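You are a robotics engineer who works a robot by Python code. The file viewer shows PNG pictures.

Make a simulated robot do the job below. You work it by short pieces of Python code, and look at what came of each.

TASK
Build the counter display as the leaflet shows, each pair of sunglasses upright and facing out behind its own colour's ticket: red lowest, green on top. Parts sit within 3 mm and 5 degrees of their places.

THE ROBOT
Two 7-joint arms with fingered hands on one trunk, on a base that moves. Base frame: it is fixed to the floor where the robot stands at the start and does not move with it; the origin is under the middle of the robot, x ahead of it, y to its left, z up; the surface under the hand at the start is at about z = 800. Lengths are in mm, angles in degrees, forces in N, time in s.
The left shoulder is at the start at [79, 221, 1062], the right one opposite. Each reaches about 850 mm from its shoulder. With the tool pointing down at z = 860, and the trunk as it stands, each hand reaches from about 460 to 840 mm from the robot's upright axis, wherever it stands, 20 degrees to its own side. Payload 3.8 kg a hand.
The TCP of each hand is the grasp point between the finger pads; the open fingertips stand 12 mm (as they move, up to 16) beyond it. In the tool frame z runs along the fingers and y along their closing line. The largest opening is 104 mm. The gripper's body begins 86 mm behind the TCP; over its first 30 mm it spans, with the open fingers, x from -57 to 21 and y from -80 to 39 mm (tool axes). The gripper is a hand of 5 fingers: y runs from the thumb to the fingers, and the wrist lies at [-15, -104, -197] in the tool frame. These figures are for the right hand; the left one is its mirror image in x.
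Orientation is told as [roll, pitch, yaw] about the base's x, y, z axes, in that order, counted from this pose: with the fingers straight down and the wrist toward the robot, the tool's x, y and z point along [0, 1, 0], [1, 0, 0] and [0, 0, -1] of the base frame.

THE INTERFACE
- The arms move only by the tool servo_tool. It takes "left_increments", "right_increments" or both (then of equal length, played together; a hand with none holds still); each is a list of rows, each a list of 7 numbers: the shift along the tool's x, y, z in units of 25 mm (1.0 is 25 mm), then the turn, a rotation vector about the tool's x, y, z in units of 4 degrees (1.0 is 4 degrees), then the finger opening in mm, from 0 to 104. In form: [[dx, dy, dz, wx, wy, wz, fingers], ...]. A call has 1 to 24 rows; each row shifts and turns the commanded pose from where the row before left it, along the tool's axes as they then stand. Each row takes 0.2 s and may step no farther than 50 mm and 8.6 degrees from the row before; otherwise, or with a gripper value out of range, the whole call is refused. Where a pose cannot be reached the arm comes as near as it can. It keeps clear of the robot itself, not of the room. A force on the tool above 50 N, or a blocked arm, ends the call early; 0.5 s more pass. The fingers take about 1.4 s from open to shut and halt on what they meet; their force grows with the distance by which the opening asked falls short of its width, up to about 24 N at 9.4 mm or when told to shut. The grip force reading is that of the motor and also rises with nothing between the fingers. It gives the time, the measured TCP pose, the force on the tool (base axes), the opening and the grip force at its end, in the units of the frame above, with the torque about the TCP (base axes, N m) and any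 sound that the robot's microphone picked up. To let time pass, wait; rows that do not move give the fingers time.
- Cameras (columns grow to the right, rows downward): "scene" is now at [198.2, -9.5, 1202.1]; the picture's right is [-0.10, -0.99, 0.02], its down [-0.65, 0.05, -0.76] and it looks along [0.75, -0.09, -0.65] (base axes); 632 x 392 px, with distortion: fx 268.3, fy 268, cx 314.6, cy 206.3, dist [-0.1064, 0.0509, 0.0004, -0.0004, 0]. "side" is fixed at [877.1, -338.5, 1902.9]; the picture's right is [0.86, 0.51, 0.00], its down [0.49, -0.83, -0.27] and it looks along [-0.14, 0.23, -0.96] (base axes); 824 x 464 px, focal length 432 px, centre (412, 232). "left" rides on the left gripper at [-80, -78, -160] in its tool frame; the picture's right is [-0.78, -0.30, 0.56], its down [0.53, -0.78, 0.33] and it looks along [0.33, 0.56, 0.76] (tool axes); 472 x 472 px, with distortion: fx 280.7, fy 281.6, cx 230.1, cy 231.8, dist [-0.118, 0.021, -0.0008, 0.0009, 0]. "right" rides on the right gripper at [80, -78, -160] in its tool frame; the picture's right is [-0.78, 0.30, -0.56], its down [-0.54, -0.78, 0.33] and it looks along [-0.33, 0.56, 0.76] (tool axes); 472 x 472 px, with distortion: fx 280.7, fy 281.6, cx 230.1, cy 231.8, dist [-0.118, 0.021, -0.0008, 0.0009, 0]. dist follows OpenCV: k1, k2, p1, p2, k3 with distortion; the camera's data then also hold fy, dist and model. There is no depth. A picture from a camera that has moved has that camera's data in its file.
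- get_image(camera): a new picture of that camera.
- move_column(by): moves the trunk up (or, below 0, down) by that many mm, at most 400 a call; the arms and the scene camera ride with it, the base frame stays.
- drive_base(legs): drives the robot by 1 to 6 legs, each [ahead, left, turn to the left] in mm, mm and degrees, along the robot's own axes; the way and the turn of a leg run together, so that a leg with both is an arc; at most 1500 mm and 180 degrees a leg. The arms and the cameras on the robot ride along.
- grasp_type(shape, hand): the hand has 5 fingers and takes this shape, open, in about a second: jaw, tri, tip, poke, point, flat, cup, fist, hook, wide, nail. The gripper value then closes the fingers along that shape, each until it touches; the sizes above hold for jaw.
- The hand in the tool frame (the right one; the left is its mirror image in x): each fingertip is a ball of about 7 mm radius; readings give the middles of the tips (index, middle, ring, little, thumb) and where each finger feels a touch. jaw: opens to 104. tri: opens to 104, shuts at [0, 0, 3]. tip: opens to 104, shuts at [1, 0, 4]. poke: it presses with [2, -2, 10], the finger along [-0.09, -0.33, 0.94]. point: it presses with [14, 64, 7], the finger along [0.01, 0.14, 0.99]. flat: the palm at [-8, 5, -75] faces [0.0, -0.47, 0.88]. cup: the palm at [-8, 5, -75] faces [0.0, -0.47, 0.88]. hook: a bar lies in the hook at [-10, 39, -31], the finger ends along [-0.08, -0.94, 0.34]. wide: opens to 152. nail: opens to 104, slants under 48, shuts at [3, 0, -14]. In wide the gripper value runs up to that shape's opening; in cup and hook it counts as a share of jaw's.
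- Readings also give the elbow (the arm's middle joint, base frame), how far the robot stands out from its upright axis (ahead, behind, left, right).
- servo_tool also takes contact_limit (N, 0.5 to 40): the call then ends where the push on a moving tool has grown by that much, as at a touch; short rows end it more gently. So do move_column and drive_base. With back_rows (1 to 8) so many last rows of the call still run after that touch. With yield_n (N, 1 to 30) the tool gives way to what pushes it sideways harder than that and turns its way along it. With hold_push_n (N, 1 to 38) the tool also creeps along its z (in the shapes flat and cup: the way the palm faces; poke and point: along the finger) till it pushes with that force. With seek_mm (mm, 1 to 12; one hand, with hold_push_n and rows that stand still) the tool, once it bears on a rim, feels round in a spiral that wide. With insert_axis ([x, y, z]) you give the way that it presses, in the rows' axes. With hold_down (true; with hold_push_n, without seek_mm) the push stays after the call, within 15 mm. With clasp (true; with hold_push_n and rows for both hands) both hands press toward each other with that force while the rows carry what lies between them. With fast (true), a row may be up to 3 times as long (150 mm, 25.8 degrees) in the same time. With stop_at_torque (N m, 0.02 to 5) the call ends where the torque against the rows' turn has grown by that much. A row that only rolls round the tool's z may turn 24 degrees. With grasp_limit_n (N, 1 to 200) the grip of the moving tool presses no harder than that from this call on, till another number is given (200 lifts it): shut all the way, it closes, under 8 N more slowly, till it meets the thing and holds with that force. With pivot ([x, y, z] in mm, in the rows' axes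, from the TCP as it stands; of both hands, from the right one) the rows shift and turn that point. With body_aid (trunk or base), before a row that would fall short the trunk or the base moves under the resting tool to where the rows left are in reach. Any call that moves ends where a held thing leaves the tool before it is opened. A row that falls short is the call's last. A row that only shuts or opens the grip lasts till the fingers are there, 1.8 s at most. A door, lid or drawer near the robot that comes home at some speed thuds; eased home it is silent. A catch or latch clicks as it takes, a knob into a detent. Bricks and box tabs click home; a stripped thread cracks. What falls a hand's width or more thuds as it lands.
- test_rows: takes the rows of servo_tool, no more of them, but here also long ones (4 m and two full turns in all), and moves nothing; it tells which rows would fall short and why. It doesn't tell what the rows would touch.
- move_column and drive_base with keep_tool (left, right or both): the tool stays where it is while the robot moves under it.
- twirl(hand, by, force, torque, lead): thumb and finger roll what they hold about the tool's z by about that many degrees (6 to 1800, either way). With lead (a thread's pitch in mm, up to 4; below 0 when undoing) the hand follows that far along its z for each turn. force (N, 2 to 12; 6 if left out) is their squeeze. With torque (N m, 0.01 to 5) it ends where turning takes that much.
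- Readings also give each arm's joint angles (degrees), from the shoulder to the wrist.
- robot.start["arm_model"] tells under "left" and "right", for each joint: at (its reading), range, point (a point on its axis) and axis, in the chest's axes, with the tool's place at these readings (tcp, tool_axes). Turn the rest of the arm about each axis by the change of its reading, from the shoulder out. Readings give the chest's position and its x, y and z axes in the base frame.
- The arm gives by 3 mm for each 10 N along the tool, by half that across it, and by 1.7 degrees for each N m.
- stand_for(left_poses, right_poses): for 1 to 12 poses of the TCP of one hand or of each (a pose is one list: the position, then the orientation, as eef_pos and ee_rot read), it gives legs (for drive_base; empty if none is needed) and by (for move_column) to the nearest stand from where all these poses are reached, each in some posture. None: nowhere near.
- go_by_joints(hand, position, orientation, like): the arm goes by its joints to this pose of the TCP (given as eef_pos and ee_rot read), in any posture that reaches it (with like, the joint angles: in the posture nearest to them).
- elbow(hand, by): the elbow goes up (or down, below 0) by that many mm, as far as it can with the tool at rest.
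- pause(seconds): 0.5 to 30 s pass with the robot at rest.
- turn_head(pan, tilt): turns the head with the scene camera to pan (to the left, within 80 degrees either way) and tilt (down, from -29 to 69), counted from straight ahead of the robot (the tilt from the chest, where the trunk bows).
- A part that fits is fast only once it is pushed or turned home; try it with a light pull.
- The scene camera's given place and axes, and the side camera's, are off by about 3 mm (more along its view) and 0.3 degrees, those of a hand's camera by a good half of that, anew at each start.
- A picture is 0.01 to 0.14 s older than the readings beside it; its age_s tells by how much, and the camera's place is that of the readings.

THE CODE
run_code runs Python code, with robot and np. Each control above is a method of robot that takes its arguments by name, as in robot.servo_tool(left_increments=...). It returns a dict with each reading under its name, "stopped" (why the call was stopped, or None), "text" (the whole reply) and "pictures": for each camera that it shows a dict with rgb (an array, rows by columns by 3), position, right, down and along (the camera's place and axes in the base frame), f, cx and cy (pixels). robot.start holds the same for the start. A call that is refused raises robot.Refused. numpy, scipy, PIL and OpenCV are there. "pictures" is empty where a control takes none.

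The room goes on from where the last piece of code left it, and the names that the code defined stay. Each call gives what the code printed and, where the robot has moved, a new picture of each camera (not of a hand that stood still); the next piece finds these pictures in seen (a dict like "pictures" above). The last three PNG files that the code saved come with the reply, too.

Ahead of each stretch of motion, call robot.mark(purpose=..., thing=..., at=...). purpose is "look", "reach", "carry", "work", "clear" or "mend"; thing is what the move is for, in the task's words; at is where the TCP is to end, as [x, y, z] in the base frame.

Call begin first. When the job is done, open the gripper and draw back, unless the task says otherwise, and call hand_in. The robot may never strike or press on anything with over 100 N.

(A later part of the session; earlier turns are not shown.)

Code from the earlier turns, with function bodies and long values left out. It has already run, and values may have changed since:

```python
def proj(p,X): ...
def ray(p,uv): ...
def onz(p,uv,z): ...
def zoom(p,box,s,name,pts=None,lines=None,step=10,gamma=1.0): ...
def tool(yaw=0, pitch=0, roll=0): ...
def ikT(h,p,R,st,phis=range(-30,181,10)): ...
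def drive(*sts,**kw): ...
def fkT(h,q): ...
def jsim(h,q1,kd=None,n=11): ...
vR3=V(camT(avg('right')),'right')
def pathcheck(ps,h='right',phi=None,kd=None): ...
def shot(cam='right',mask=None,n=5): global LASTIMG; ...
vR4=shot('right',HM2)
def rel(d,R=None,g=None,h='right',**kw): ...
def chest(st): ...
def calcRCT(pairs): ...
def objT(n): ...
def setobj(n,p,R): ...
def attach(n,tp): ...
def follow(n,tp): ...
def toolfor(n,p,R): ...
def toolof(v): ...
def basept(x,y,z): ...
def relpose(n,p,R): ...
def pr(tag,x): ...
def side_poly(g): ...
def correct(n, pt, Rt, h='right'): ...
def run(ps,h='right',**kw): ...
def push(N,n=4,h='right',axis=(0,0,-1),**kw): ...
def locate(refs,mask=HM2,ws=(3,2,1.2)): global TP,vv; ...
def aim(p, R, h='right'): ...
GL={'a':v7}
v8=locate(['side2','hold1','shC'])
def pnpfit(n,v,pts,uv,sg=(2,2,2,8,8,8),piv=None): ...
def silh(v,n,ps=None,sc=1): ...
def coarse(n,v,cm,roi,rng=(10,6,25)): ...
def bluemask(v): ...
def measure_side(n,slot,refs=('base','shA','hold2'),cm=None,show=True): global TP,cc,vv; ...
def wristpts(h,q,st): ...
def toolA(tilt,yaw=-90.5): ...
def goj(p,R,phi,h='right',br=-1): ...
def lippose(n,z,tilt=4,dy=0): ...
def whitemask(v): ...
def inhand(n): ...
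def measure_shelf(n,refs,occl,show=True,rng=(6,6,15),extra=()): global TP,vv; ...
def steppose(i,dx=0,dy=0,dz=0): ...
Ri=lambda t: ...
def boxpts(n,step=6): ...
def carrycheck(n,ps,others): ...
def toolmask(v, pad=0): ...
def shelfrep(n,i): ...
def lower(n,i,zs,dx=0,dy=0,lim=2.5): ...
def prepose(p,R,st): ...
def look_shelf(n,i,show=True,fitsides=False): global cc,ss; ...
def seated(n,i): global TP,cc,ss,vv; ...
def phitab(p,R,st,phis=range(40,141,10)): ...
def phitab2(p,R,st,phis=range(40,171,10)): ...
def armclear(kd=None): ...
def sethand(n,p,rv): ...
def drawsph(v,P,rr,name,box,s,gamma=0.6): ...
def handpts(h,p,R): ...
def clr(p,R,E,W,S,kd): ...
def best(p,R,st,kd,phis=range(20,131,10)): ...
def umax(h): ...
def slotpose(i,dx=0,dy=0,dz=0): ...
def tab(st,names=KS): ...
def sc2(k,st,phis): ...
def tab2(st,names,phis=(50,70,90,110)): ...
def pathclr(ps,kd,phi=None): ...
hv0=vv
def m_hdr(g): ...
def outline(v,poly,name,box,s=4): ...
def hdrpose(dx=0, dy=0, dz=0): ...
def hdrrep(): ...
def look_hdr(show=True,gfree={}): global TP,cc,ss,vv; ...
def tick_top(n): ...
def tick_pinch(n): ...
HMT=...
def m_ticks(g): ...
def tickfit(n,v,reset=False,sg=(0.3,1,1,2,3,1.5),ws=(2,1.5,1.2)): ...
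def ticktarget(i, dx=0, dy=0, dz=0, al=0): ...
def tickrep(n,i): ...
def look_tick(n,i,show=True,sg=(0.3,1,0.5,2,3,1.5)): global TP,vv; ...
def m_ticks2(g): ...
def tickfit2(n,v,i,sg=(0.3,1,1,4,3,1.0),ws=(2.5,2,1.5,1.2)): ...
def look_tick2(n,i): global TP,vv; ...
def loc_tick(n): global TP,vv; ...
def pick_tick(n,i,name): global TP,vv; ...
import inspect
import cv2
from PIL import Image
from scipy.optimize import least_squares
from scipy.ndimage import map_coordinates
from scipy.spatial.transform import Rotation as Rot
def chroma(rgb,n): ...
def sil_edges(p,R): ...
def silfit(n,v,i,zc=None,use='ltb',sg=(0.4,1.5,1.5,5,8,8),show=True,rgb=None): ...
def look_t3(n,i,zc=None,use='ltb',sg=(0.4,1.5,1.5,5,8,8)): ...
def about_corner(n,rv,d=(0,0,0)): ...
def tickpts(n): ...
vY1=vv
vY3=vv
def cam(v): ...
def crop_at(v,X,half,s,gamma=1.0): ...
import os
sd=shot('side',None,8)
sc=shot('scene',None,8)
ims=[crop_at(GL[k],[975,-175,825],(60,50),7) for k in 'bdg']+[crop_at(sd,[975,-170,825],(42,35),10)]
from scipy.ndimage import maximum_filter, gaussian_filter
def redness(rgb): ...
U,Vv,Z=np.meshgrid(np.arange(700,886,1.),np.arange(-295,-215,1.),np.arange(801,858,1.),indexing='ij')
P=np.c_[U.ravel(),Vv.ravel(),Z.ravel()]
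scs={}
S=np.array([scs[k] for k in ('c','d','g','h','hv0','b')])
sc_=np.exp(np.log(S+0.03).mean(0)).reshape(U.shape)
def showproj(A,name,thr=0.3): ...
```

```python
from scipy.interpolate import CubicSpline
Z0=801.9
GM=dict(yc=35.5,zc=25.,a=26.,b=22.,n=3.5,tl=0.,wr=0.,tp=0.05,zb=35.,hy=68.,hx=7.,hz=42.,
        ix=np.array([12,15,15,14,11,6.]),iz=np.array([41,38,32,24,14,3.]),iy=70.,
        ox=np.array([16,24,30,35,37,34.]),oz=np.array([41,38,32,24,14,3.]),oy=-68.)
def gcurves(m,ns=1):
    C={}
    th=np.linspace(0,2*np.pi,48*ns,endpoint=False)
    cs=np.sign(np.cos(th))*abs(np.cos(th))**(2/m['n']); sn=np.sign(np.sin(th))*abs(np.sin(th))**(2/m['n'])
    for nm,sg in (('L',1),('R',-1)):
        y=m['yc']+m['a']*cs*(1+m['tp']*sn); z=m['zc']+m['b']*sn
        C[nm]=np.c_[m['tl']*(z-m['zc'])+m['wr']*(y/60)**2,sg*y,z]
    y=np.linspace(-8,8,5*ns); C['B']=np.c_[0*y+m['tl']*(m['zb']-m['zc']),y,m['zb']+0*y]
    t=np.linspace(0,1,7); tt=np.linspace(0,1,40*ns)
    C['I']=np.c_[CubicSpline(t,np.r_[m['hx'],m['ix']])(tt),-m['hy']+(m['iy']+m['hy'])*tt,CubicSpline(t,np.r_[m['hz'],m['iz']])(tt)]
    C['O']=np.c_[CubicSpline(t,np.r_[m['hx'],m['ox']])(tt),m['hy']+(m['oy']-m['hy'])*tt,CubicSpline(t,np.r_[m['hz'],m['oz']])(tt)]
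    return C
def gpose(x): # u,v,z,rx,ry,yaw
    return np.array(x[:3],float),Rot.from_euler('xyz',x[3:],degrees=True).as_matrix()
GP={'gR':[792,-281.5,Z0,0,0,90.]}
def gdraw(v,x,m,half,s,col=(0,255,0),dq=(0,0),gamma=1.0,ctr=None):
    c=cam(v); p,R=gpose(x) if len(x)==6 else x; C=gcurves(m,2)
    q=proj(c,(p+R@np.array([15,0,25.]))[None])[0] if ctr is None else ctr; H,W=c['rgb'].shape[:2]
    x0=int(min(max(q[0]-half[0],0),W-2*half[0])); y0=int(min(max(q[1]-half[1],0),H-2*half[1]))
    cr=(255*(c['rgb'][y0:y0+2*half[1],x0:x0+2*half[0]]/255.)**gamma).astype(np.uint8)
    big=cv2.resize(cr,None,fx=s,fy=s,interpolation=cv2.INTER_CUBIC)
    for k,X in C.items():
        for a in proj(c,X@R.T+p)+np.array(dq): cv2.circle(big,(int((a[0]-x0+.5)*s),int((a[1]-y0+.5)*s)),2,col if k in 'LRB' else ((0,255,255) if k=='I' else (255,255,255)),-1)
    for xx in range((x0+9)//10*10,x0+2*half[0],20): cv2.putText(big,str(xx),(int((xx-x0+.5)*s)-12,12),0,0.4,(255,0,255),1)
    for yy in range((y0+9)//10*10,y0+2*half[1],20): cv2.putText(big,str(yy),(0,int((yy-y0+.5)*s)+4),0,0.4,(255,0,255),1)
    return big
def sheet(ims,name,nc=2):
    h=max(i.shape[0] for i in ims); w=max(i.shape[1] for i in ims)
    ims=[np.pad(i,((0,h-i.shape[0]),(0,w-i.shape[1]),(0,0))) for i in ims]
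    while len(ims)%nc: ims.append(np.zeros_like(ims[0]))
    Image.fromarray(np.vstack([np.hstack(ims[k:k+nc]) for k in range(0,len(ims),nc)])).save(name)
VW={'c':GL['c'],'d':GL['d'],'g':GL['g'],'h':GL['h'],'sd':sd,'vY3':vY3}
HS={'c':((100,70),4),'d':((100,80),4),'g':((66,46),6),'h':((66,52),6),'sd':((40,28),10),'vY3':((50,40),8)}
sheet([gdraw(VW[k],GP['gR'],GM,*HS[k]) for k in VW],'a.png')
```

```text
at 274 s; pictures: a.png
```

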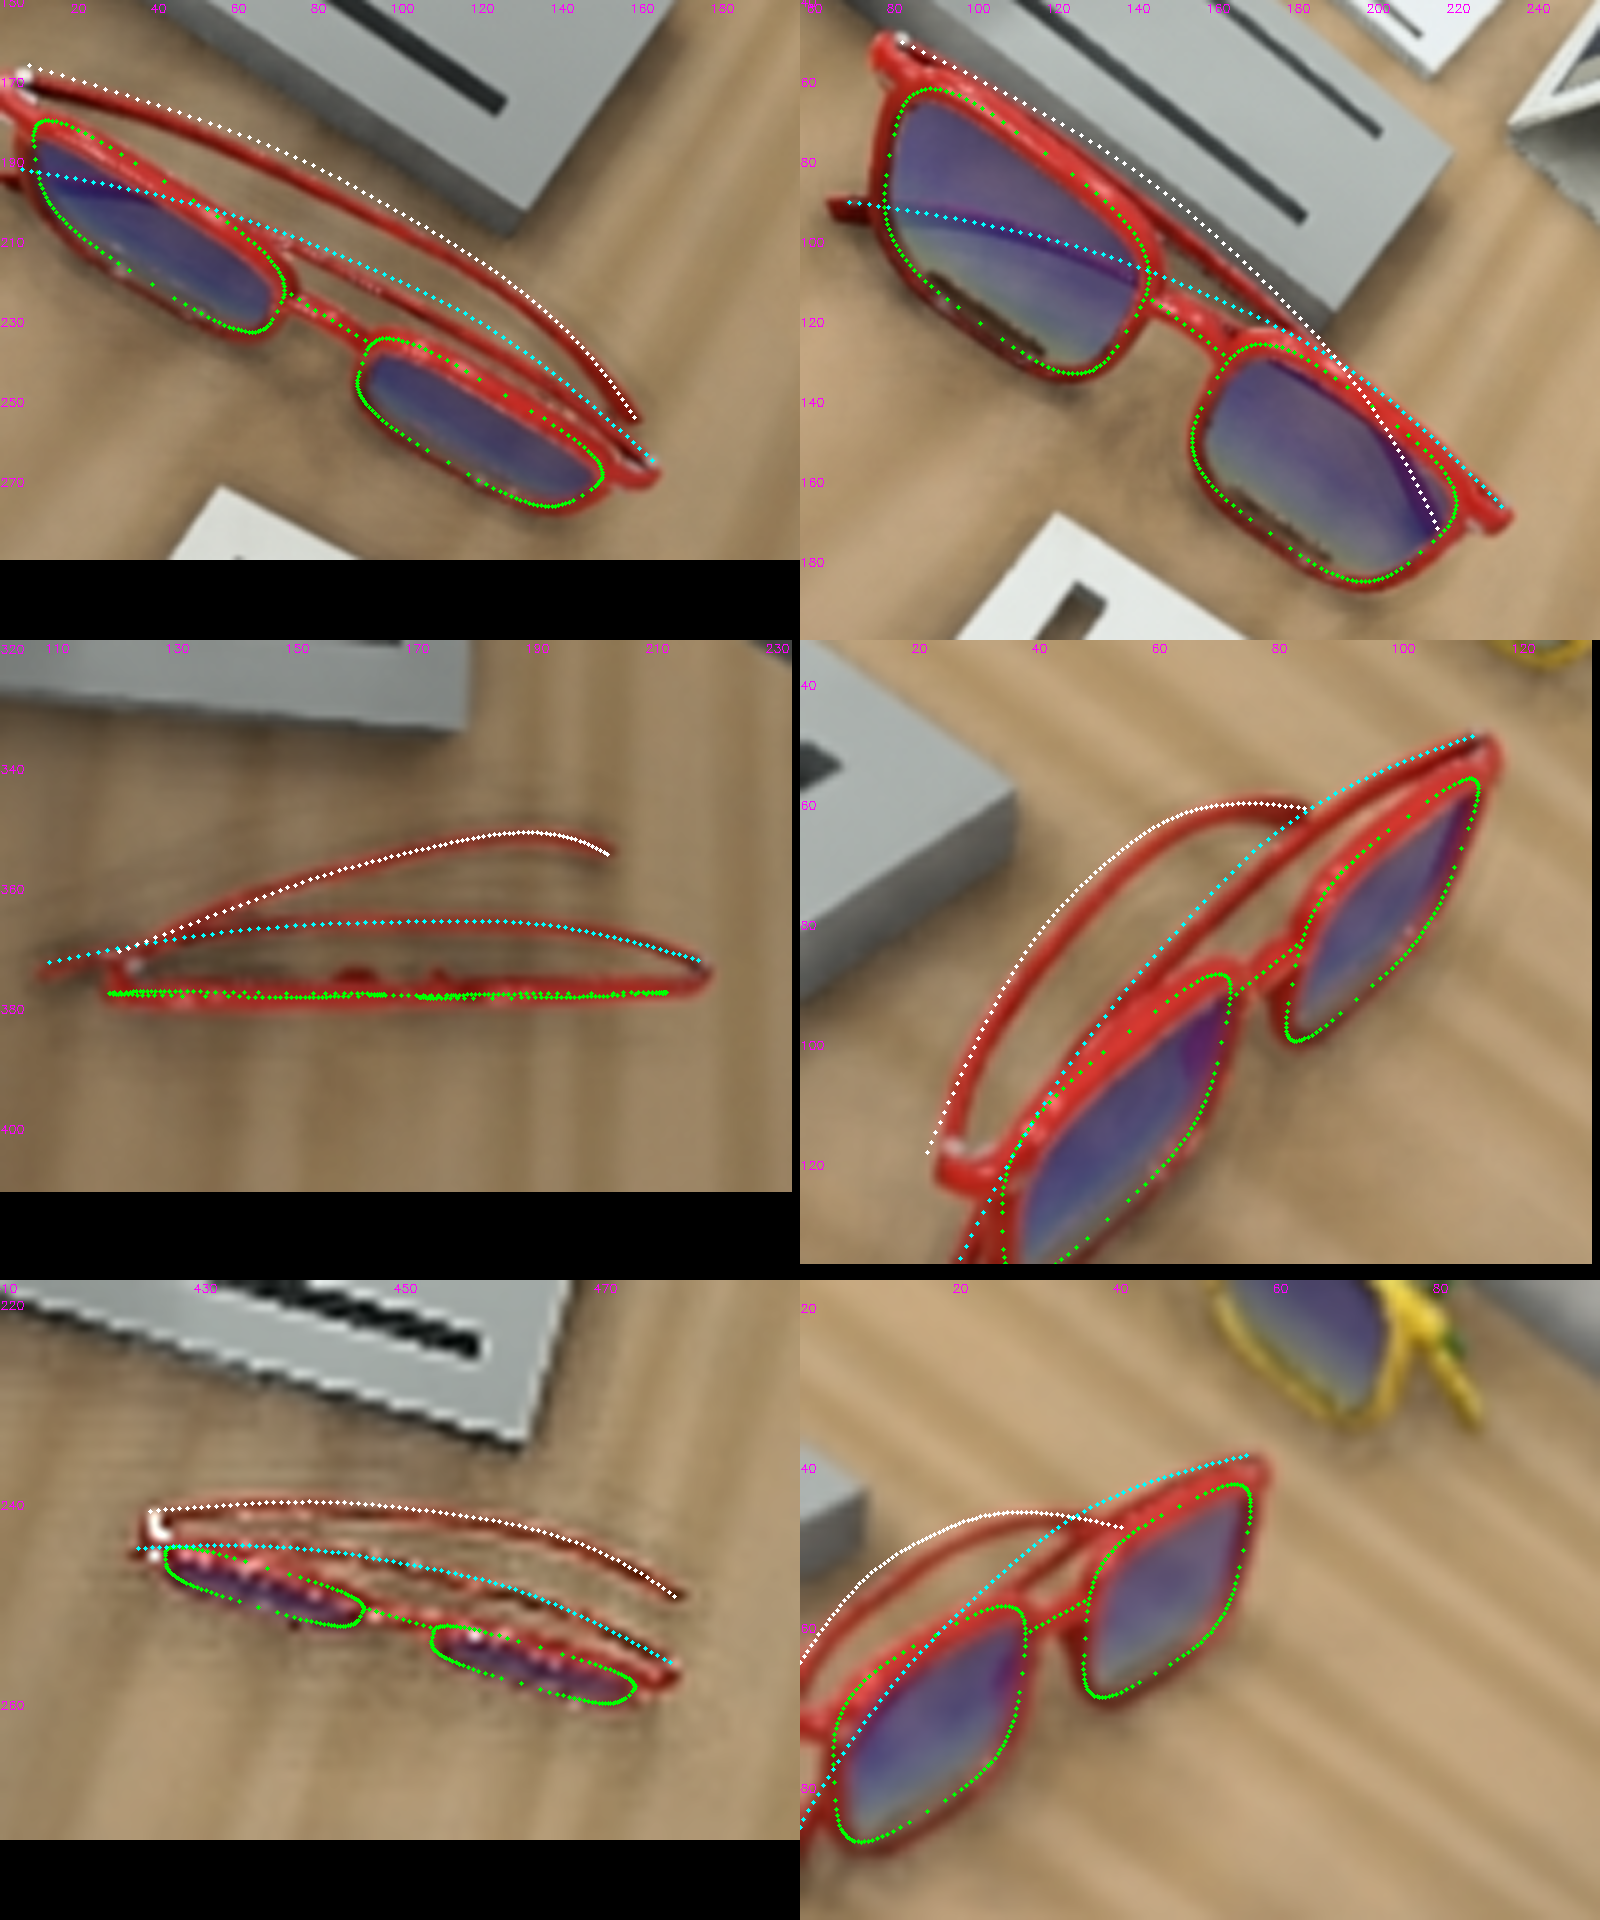

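```python
from scipy.spatial import cKDTree
def gcol(rgb,n):
    im=rgb.astype(float); r,g,b=im[...,0],im[...,1],im[...,2]
    if n=='gR': return np.clip(((r-g)/(r+g+15)-0.14)/0.35,0,1.2)
    if n=='gG': return np.clip(((g-r)/(r+g+15)+0.03)/0.25,0,1.2)*np.clip((g-b)/10.,0,1)
    if n=='gY': return np.clip(((np.minimum(r,g*1.15)-b)/(r+b+20)-0.28)/0.22,0,1.2)
RAD={'L':2.5,'R':2.5,'B':2.5,'I':2.2,'O':2.2}
def gobs(c,ch,p,R,m,mask=None,wmm=3.0,keys='LRBIO'):
    C=gcurves(m); Cd=gcurves(m,4); out=[]
    Q={k:proj(c,X@R.T+p) for k,X in Cd.items()}; H,W=ch.shape
    for k in keys:
        X=C[k]@R.T+p; q=proj(c,X); dist=np.linalg.norm(X-np.array(c['position']),axis=1); sc=c['f']/dist
        tg=np.gradient(q,axis=0); 
        oth=cKDTree(np.vstack([Q[j] for j in Q if j!=k]))
        own=cKDTree(Q[k])
        for i in range(len(q)):
            if k in 'IO' and i<2: continue
            L=np.linalg.norm(tg[i])
            if L<1e-3: continue
            nn=np.array([tg[i][1],-tg[i][0]])/L; w=(RAD[k]+wmm)*sc[i]+1.0
            if not(w+1<q[i,0]<W-w-2 and w+1<q[i,1]<H-w-2): continue
            if mask is not None and mask[int(q[i,1]),int(q[i,0])]: continue
            if oth.query(q[i])[0]<w+RAD[k]*sc[i]*0.8: continue
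            if k in 'LR':
                idx=np.array(own.query_ball_point(q[i],w+RAD[k]*sc[i]*0.8)); 
                if len(idx) and np.abs((Q[k][idx]-q[i])@nn).max()>0.7*w: continue
            ss=np.linspace(-w,w,31); qq=q[i]+ss[:,None]*nn
            val=map_coordinates(ch,[qq[:,1],qq[:,0]],order=1)
            if val.max()<0.25 or max(val[0],val[-1])>0.6*val.max(): continue
            val=np.clip(val-0.3*val.max(),0,None)
            out.append((k,i,q[i]+nn*(val@ss)/val.sum(),nn))
    return out
def gfit(n,views,x0,m0,free=(),sgx=(10,10,0.5,1,1,10),camsg=0.7,iters=(3.5,3,2.5,2),masks={},keys='LRBIO',sgm=5,verbose=True):
    names=[]
    for f in free:
        names+= [(f,j) for j in range(len(m0[f]))] if np.ndim(m0[f]) else [(f,None)]
    SGM=dict(n=1,tl=0.1,tp=0.1,wr=3)
    def unpack(z):
        m={k:(v.copy() if np.ndim(v) else v) for k,v in m0.items()}
        for (f,j),d in zip(names,z[6:6+len(names)]):
            if j is None: m[f]+=d
            else: m[f][j]+=d
        return np.array(x0,float)+z[:6],m,z[6+len(names):].reshape(-1,2)
    z=np.zeros(6+len(names)+2*len(views)); cs=[cam(v) for v in views]; chs=[gcol(c['rgb'],n) for c in cs]
    sg=np.r_[sgx,[SGM.get(f,sgm) for f,j in names],[camsg]*(2*len(views))]
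    for wmm in iters:
        x,m,dq=unpack(z); p,R=gpose(x); O=[]
        for j,(c,ch) in enumerate(zip(cs,chs)):
            c2=dict(c); c2['cx']=c['cx']+dq[j,0]; c2['cy']=c['cy']+dq[j,1]
            O.append(gobs(c2,ch,p,R,m,masks.get(j),wmm,keys))
        def res(z):
            x,m,dq=unpack(z); p,R=gpose(x); C=gcurves(m); r=[]
            for j,(c,o) in enumerate(zip(cs,O)):
                if not o: continue
                X=np.array([C[k][i] for k,i,_,_ in o])@R.T+p
                r.append((((proj(c,X)+dq[j])-np.array([a[2] for a in o]))*np.array([a[3] for a in o])).sum(1)/0.6)
            return np.concatenate(r+[z/sg])
        sol=least_squares(res,z,loss='soft_l1'); z=sol.x
    x,m,dq=unpack(z); N=sum(len(o) for o in O)
    if verbose:
        try: sd_=np.sqrt(np.diag(np.linalg.inv(sol.jac.T@sol.jac)))[:6].round(2).tolist()
        except Exception: sd_=None
        print(n,'obs',[len(o) for o in O],'rms',round(0.6*np.sqrt(np.mean(sol.fun[:N]**2)),2),'pose',x.round(2).tolist(),'sd',sd_,'dq',dq.round(1).tolist())
    return x,m,dq
views=[GL['c'],GL['d'],GL['e'],GL['f'],GL['g'],GL['h'],hv0,sd,vY3]
x,m,dq=gfit('gR',views,GP['gR'],GM,free=('yc','zc','a','b','n','tl','wr','tp','zb','hx','hz','ix','iz','ox','oz'),sgx=(10,10,0.01,0.01,0.01,10),camsg=0.5)
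print({k:np.round(v,2).tolist() for k,v in m.items()})
GP['gR']=x; GM1=m
ix={'c':0,'d':1,'g':4,'h':5,'sd':7,'vY3':8}
sheet([gdraw(VW[k],x,m,*HS[k],dq=dq[ix[k]]) for k in VW],'a.png')
```

```text
gR obs [92, 62, 61, 53, 114, 82, 84, 53, 67] rms 0.21 pose [792.54, -281.56, 801.9, 0.0, 0.0, 90.79] sd [0.27, 0.34, 0.01, 0.01, 0.01, 0.07] dq [[-0.5, 0.2], [0.2, -0.6], [-0.1, 0.6], [1.1, 0.5], [0.3, -0.3], [-0.4, 0.2], [-0.4, 0.2], [-0.0, -0.0], [-0.3, 0.2]]
{'yc': 36.21, 'zc': 23.19, 'a': 26.7, 'b': 23.49, 'n': 3.06, 'tl': -0.0, 'wr': 0.13, 'tp': 0.09, 'zb': 35.09, 'hy': 68.0, 'hx': 4.58, 'hz': 40.43, 'ix': [11.9, 14.1, 14.54, 14.58, 11.31, 4.79], 'iz': [35.69, 31.01, 27.46, 20.78, 14.95, 1.56], 'iy': 70.0, 'ox': [16.98, 23.86, 29.79, 33.76, 35.09, 33.85], 'oz': [36.3, 31.64, 26.0, 21.18, 13.5, 0.74], 'oy': -68.0}
at 274 s; pictures: a.png
```

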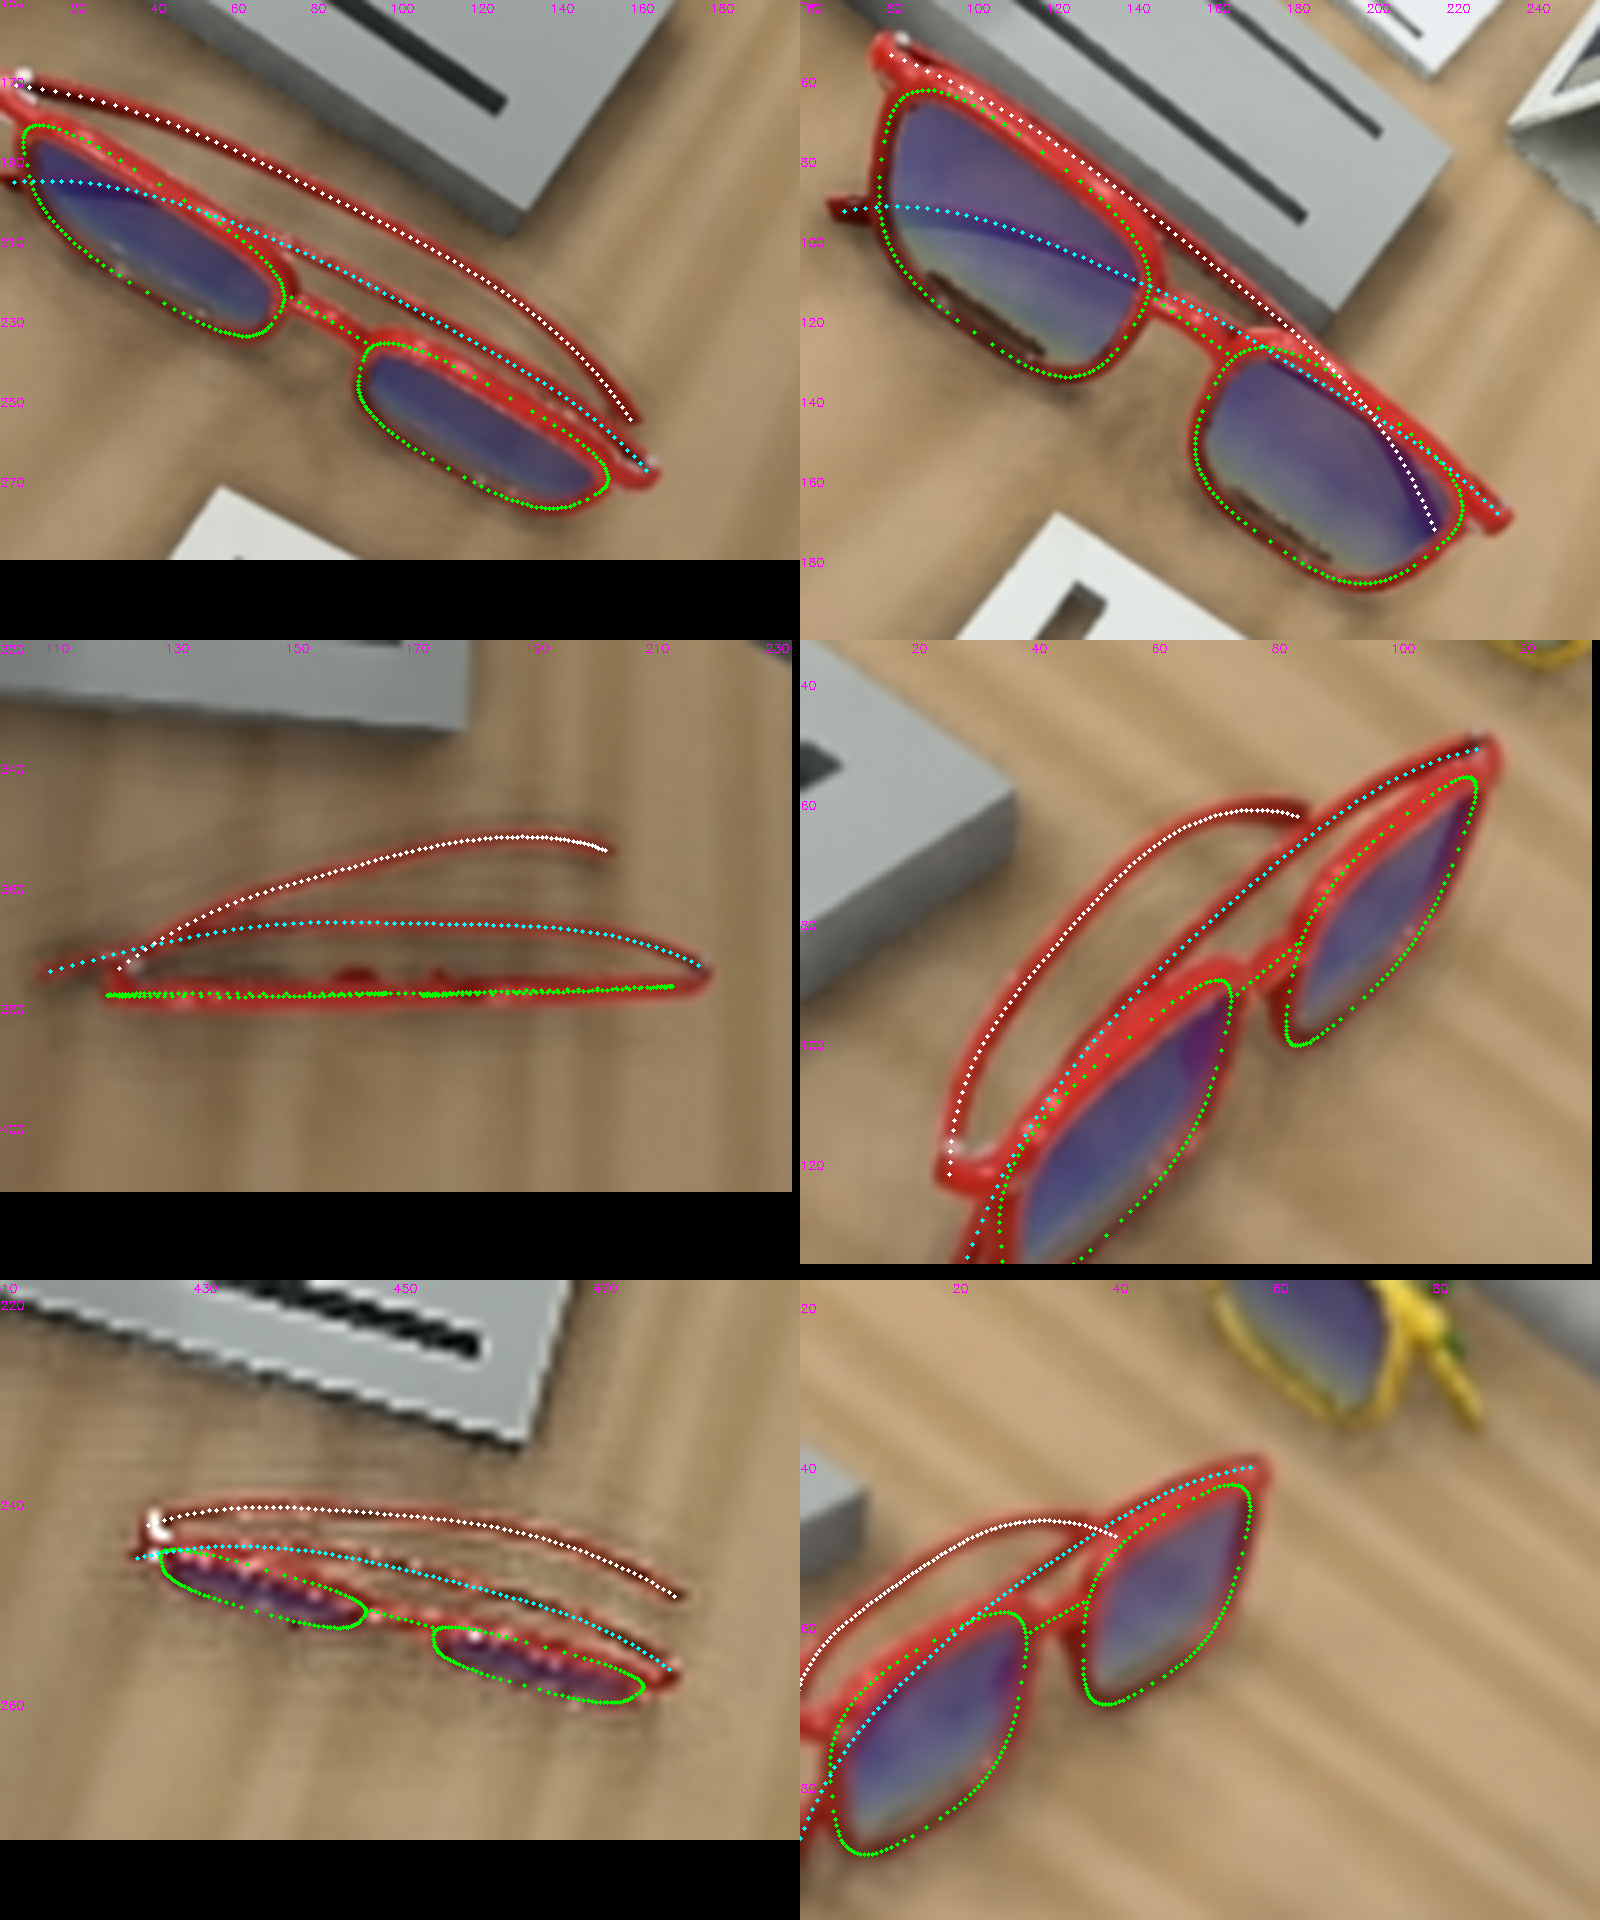

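```python
GM2={k:(v.copy() if np.ndim(v) else v) for k,v in GM1.items()}
GM2['zc']+=0.5; GM2['b']+=0.5
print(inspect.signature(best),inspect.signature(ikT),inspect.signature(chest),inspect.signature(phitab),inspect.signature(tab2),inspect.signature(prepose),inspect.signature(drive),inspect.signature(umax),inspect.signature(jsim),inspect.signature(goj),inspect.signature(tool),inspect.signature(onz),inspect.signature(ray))
csd=cam(sd)
for nm,q in (('Yleft hinge',(525,212.5)),('Yright hinge',(510,261.5)),('G far',(545.5,210)),('G near',(534,259))):
    print(nm,onz(csd,np.array([q],float),843.))
GP['gY']=[950,-178,Z0,0,0,-2.]; GP['gG']=[1003,-162,Z0,0,0,181.]
def two(v,half,s):
    c=cam(v); ctr=proj(c,np.array([[978,-170,825.]]))[0]
    a=gdraw(v,GP['gY'],GM2,half,s,col=(255,0,0),ctr=ctr); b=gdraw(v,GP['gG'],GM2,half,s,col=(255,0,255),ctr=ctr)
    return [a,b]
sheet(two(sd,(30,34),10)+two(sc,(40,34),10)+two(GL['e'],(50,55),6),'a.png')
```

```text
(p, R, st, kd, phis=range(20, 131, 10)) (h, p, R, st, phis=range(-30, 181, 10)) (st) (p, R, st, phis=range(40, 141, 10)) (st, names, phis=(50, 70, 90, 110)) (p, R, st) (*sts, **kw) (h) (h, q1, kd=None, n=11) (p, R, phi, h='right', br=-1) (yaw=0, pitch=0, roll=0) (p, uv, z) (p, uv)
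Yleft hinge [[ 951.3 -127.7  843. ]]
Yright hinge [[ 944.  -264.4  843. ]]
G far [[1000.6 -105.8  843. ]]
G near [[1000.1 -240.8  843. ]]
at 274 s; pictures: none, as the robot has not moved
```

```python
GP['gY']=[943,-196,Z0,0,0,-3.]; GP['gG']=[1004,-173,Z0,0,0,180.]
sheet(two(sd,(30,34),10)+two(sc,(40,34),8)+two(GL['e'],(50,55),5),'b.png')
print(Image.open('b.png').size)
```

```text
(1280, 2040)
at 274 s; pictures: none, as the robot has not moved
```

```python
sheet(two(sd,(30,34),9)+two(sc,(34,34),8)+two(GL['e'],(50,55),5),'a.png',nc=3)
print(Image.open('a.png').size)
```

```text
(1632, 1224)
at 274 s; pictures: a.png
```

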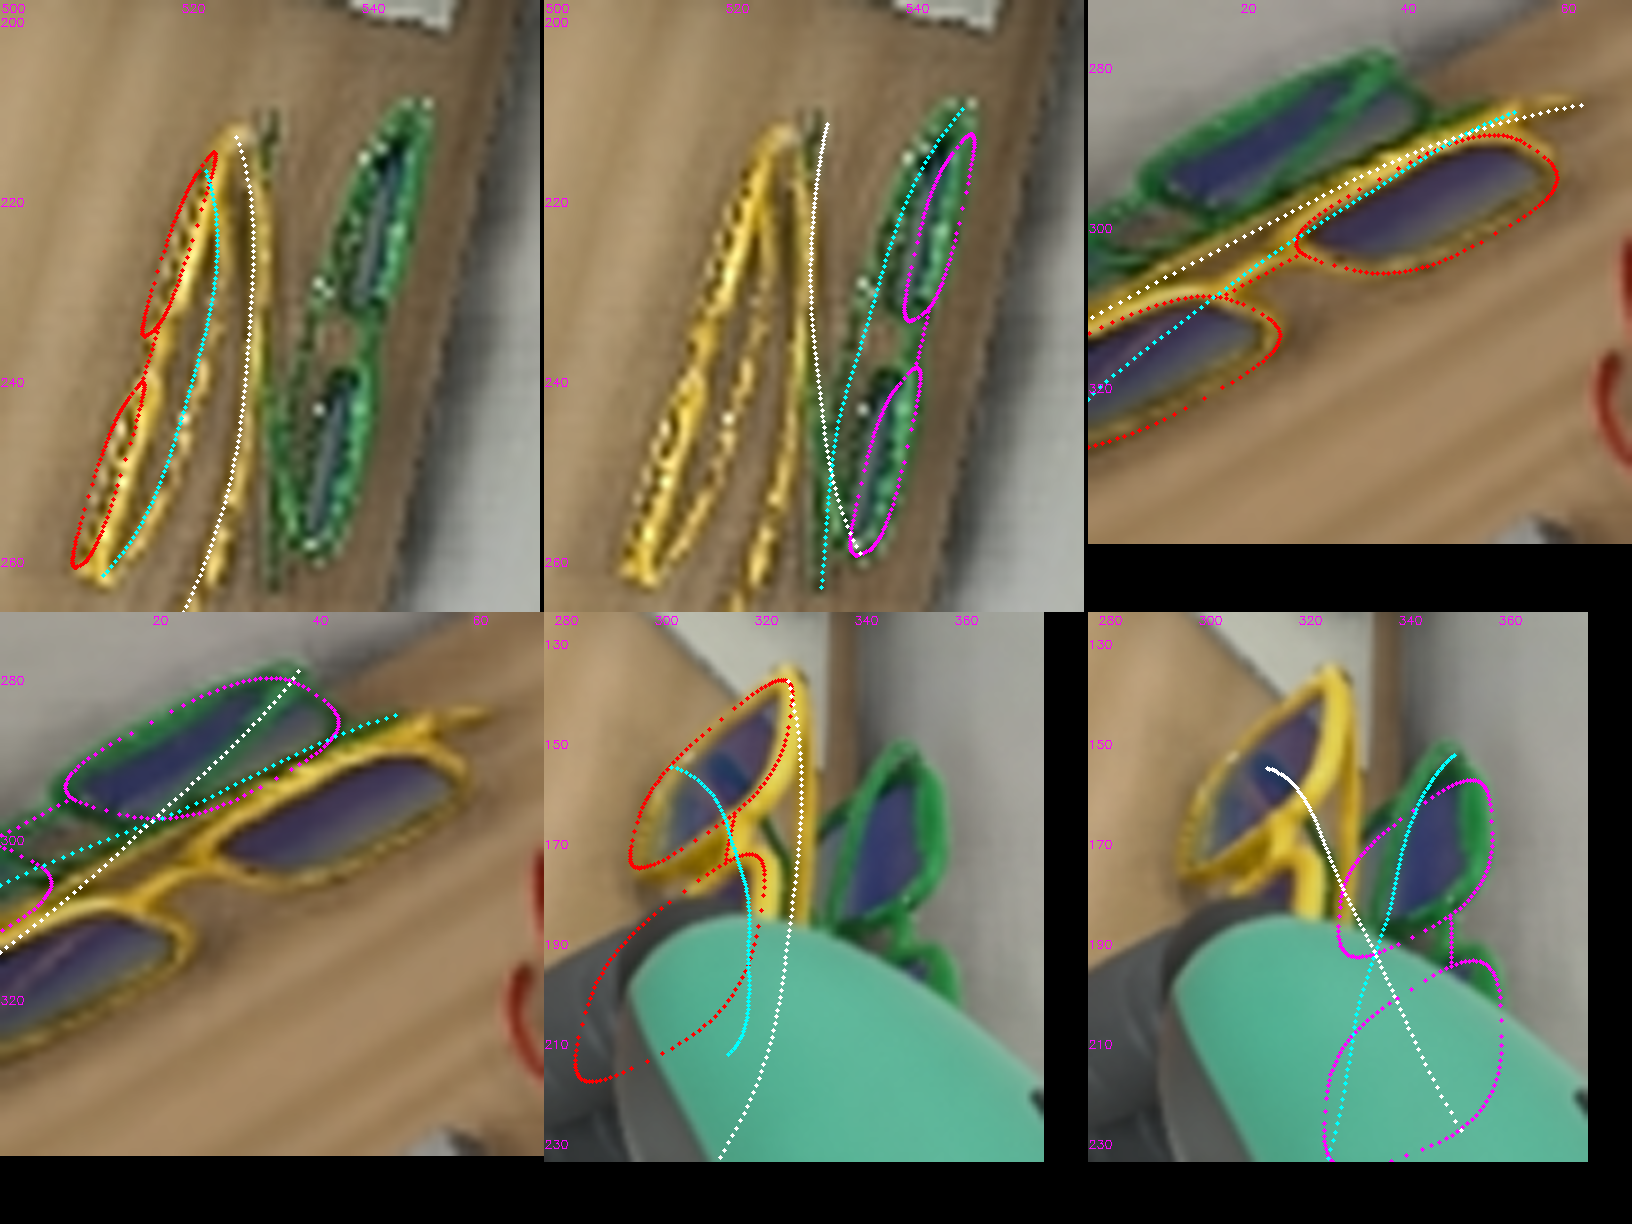

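```python
def polymask(poly,dil=3):
    M=np.zeros((472,472),np.uint8); cv2.fillPoly(M,[np.array(poly,np.int32)],1); return cv2.dilate(M,np.ones((2*dil+1,2*dil+1),np.uint8))>0
HMK=polymask(HMT)
vs=[sd,sc,GL['d'],GL['e'],GL['f'],vY3,GL['c']]
mk={2:HMK,3:HMK,4:HMK,6:HMK}
xY,_,dqY=gfit('gY',vs,[945.5,-196,Z0,0,0,-3.],GM2,sgx=(10,10,0.5,1,2,10),camsg=0.7,masks=mk)
xG,_,dqG=gfit('gG',vs,[1003,-171,Z0,0,0,181.],GM2,sgx=(10,10,0.5,1,4,10),camsg=0.7,masks=mk)
GP['gY']=xY; GP['gG']=xG
sheet(two(sd,(30,34),9)+two(sc,(34,34),8)+two(GL['e'],(50,55),5),'a.png',nc=3)
print(onz(csd,np.array([[552,215.],[545.5,245],[540,267]]),Z0))
print(onz(cam(GL['e']),np.array([[338,135.],[338.5,150]]),Z0))
```

```text
gY obs [36, 29, 15, 18, 9, 38, 1] rms 0.44 pose [946.64, -194.49, 801.45, 0.92, -0.29, -2.14] sd [0.8, 1.0, 0.64, 0.47, 0.6, 0.47] dq [[-0.3, -0.6], [-0.3, -0.0], [-0.1, -0.3], [-0.9, 0.7], [0.7, 0.3], [-0.0, -0.1], [-0.4, -0.2]]
gG obs [20, 26, 9, 13, 2, 8, 0] rms 0.31 pose [1002.01, -171.62, 801.85, 0.03, 0.86, 180.92] sd [1.2, 1.12, 0.47, 0.73, 1.15, 0.67] dq [[-0.2, -0.1], [0.1, -0.0], [0.6, -0.2], [-0.1, 0.2], [-0.2, -0.0], [-0.1, 0.2], [0.0, 0.0]]
[[1029.1  -97.8  801.9]
 [1029.8 -183.9  801.9]
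 [1028.5 -245.5  801.9]]
[[1027.3   22.6  801.9]
 [1029.1  -23.3  801.9]]
at 274 s; pictures: a.png
```

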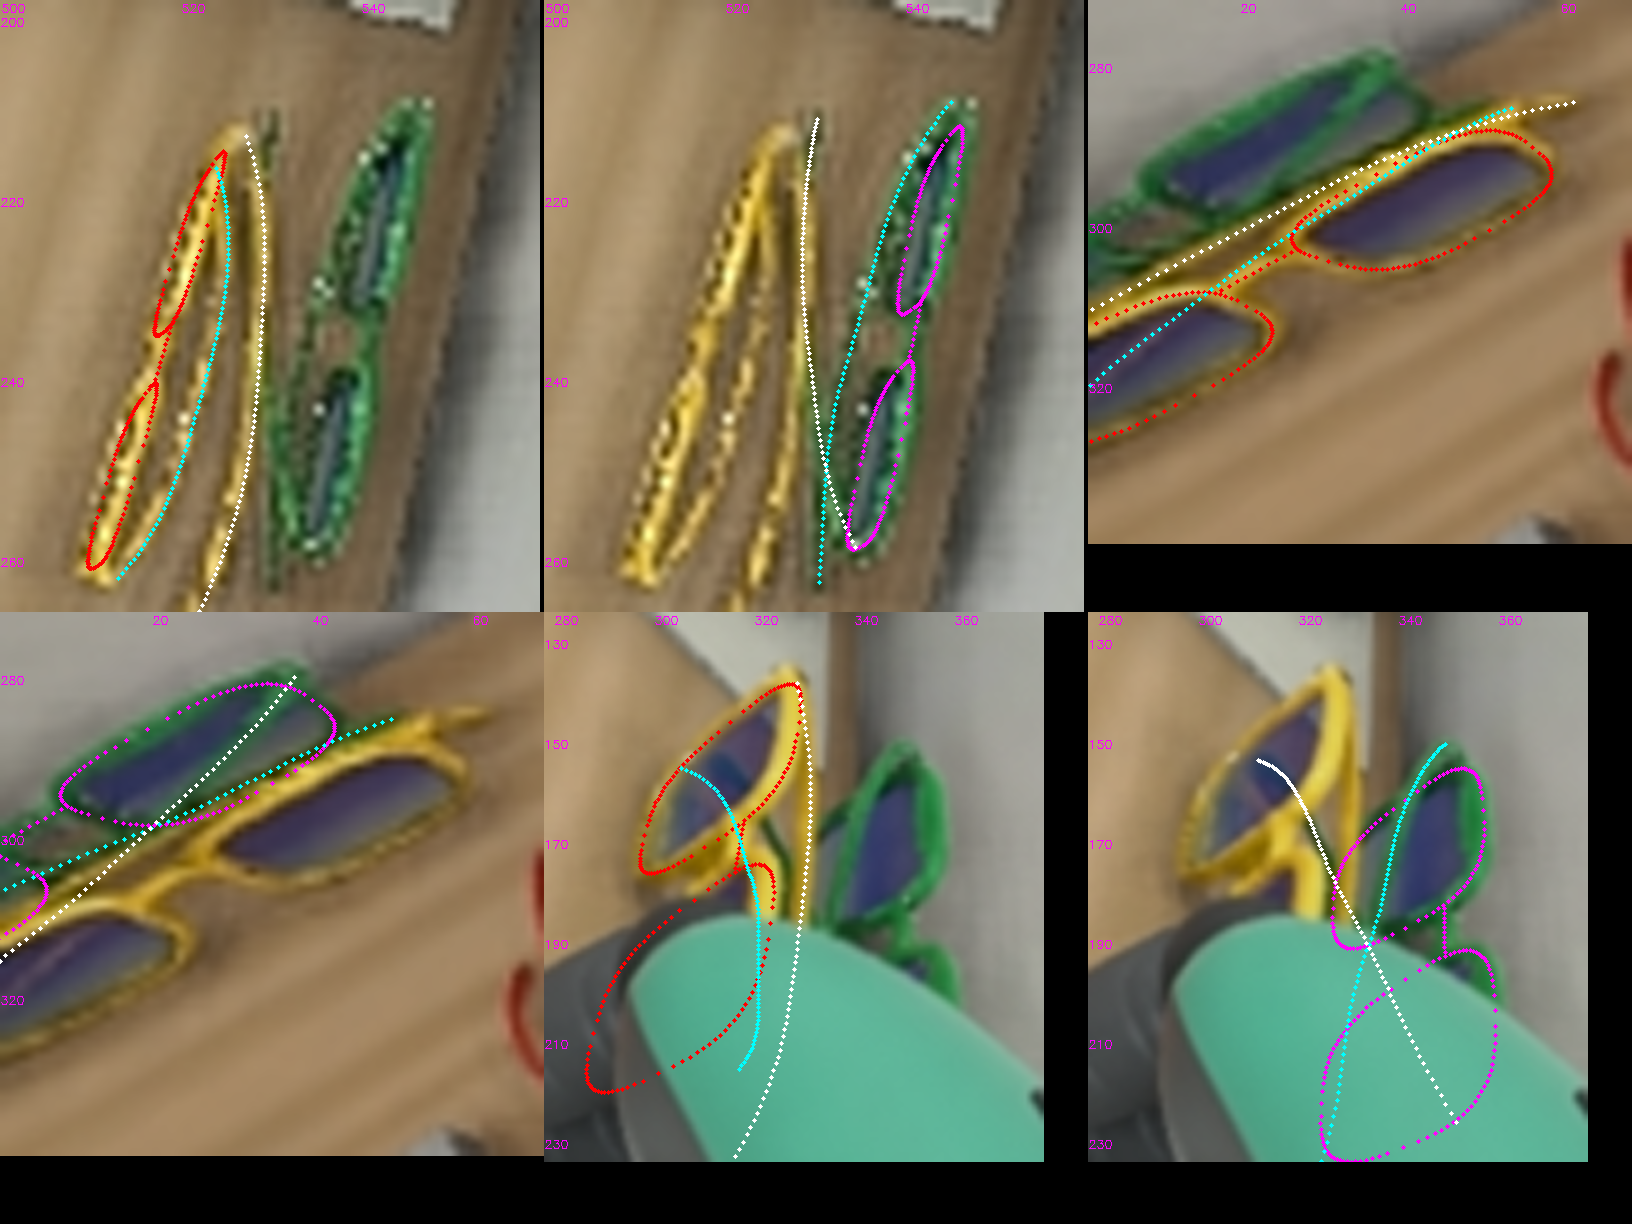

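```python
def wallimg(v,u,vr=(-900,-150),zr=(900,1300),st=4):
    c=cam(v); Vg,Zg=np.meshgrid(np.arange(vr[1],vr[0],-st),np.arange(zr[1],zr[0],-st))
    P=np.c_[np.full(Vg.size,float(u)),Vg.ravel(),Zg.ravel()]; q=proj(c,P); H,W=c['rgb'].shape[:2]
    dep=(P-np.array(c['position']))@np.array(c['along']); ang=dep/np.linalg.norm(P-np.array(c['position']),axis=1)
    ok=(q[:,0]>1)&(q[:,0]<W-2)&(q[:,1]>1)&(q[:,1]<H-2)&(ang>0.55)
    im=c['rgb'].astype(float); g=map_coordinates(im.mean(2),[q[:,1],q[:,0]],order=1); sat=map_coordinates(im.max(2)-im.min(2),[q[:,1],q[:,0]],order=1)
    ok&=(sat<22)&(g>80)
    return np.log(g+1).reshape(Vg.shape),ok.reshape(Vg.shape)
def hp(g,ok):
    w=ok.astype(float); f=lambda s:gaussian_filter(g*w,s)/(gaussian_filter(w,s)+1e-6); return f(1.2)-f(7)
from scipy.ndimage import binary_erosion
for A,B,nm in ((sd,sc,'sd-sc'),(sd,vY3,'sd-vY3'),(sc,vY3,'sc-vY3'),(sc,vY1,'sc-vY1')):
    out=[]
    for u in range(1010,1131,10):
        a,oa=wallimg(A,u); b,ob=wallimg(B,u); ok=binary_erosion(oa&ob,iterations=5)
        if ok.sum()<200: out.append(None); continue
        ha,hb=np.clip(hp(a,oa)[ok],-.02,.02),np.clip(hp(b,ob)[ok],-.02,.02); out.append((u,round(np.corrcoef(ha,hb)[0,1],2)))
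    print(nm,ok.sum(),out)
ims=[]
for v in (sd,sc,vY3):
    a,oa=wallimg(v,1045); ims.append(cv2.resize(np.dstack([np.clip(128+hp(a,oa)*oa*4000,0,255).astype(np.uint8)]*3),None,fx=3,fy=3))
sheet(ims,'a.png',nc=3)
```

```text
sd-sc 4084 [(1010, np.float64(-0.22)), (1020, np.float64(-0.11)), (1030, np.float64(0.39)), (1040, np.float64(0.75)), (1050, np.float64(0.2)), (1060, np.float64(-0.01)), (1070, np.float64(0.05)), (1080, np.float64(0.05)), (1090, np.float64(0.06)), (1100, np.float64(-0.0)), (1110, np.float64(-0.02)), (1120, np.float64(-0.02)), (1130, np.float64(-0.01))]
sd-vY3 1297 [(1010, np.float64(-0.34)), (1020, np.float64(-0.11)), (1030, np.float64(0.37)), (1040, np.float64(0.85)), (1050, np.float64(0.13)), (1060, np.float64(-0.13)), (1070, np.float64(-0.14)), (1080, np.float64(0.12)), (1090, np.float64(0.33)), (1100, np.float64(0.08)), (1110, np.float64(0.21)), (1120, np.float64(0.3)), (1130, np.float64(0.0))]
sc-vY3 6057 [(1010, np.float64(0.82)), (1020, np.float64(0.86)), (1030, np.float64(0.89)), (1040, np.float64(0.9)), (1050, np.float64(0.9)), (1060, np.float64(0.88)), (1070, np.float64(0.84)), (1080, np.float64(0.78)), (1090, np.float64(0.7)), (1100, np.float64(0.62)), (1110, np.float64(0.53)), (1120, np.float64(0.45)), (1130, np.float64(0.39))]
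sc-vY1 3345 [(1010, np.float64(0.74)), (1020, np.float64(0.8)), (1030, np.float64(0.86)), (1040, np.float64(0.87)), (1050, np.float64(0.86)), (1060, np.float64(0.83)), (1070, np.float64(0.78)), (1080, np.float64(0.7)), (1090, np.float64(0.63)), (1100, np.float64(0.55)), (1110, np.float64(0.47)), (1120, np.float64(0.39)), (1130, np.float64(0.33))]
at 274 s; pictures: a.png
```

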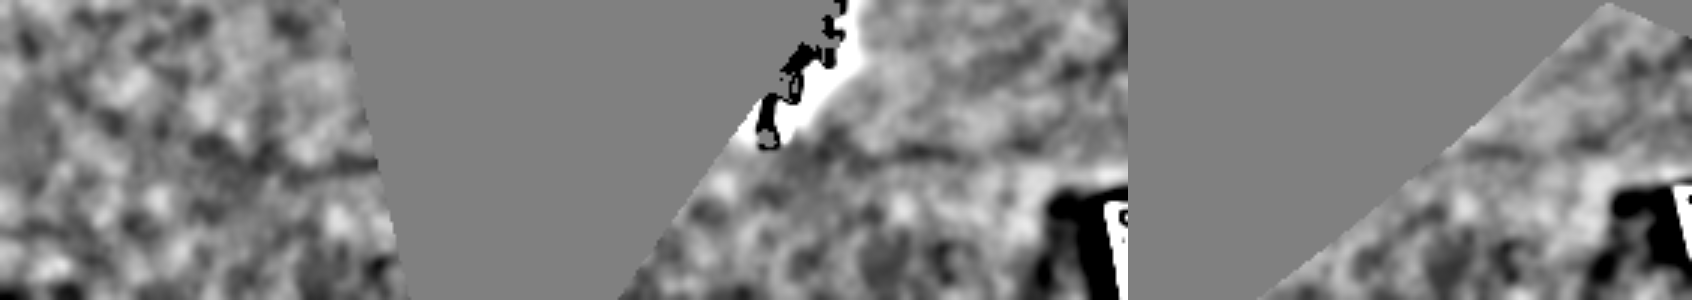

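```python
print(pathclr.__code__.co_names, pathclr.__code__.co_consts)
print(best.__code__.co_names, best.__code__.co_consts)
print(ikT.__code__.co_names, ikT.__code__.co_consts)
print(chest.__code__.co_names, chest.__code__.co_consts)
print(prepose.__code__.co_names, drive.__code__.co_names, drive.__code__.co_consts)
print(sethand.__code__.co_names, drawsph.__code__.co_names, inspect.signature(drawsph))
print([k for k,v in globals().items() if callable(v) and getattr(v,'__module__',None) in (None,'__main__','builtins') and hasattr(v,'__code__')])
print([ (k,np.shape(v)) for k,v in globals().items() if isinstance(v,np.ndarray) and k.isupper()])
```

```text
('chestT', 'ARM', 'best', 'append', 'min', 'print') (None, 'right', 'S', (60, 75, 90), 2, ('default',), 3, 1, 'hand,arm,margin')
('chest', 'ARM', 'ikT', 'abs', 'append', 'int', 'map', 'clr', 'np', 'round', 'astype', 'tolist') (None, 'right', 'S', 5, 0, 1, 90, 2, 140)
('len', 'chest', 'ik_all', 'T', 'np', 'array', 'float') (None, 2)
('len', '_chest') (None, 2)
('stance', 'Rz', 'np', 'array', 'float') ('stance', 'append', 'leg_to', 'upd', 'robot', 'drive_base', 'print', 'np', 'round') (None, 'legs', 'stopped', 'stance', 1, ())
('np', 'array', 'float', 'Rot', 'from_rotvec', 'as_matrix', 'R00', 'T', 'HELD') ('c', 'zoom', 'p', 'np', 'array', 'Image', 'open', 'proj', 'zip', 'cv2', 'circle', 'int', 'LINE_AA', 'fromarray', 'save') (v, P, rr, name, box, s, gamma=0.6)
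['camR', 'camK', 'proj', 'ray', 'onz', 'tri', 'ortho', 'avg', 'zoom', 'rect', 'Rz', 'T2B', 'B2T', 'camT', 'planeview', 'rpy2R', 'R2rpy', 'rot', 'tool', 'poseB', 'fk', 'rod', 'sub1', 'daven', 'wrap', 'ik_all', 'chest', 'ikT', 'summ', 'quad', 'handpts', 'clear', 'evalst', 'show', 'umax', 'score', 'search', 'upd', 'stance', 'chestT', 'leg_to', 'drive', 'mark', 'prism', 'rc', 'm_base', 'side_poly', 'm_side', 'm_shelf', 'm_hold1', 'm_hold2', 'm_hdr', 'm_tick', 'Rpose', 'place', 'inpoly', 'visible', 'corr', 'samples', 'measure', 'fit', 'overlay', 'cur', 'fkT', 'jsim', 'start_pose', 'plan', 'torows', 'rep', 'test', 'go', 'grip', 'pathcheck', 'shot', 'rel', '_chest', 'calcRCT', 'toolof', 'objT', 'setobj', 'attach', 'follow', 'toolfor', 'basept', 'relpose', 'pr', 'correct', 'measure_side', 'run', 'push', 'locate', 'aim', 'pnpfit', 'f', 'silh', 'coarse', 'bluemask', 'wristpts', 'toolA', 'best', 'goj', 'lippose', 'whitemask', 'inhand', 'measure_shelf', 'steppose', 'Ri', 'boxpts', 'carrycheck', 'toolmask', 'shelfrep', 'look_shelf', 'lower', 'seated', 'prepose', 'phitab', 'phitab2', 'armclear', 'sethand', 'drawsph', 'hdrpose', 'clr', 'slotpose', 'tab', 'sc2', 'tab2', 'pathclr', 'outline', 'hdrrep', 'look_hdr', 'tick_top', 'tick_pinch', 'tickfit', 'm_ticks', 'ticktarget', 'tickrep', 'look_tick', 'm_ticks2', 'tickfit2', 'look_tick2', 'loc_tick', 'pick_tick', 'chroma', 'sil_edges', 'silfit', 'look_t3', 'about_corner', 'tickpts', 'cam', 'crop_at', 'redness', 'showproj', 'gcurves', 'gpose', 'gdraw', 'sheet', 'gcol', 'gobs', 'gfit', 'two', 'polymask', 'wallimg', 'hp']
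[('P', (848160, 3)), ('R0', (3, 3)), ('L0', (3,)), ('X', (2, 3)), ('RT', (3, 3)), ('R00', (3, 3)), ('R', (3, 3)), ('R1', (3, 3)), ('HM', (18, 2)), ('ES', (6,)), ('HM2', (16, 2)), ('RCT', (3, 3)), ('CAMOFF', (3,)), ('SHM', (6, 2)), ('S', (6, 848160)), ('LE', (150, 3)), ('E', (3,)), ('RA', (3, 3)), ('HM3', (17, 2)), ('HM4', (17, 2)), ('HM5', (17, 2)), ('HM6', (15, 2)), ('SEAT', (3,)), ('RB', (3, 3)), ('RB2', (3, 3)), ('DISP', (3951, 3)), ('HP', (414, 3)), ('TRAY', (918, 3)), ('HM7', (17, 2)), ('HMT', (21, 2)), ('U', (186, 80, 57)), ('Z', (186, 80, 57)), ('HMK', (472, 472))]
at 274 s; pictures: none, as the robot has not moved
```

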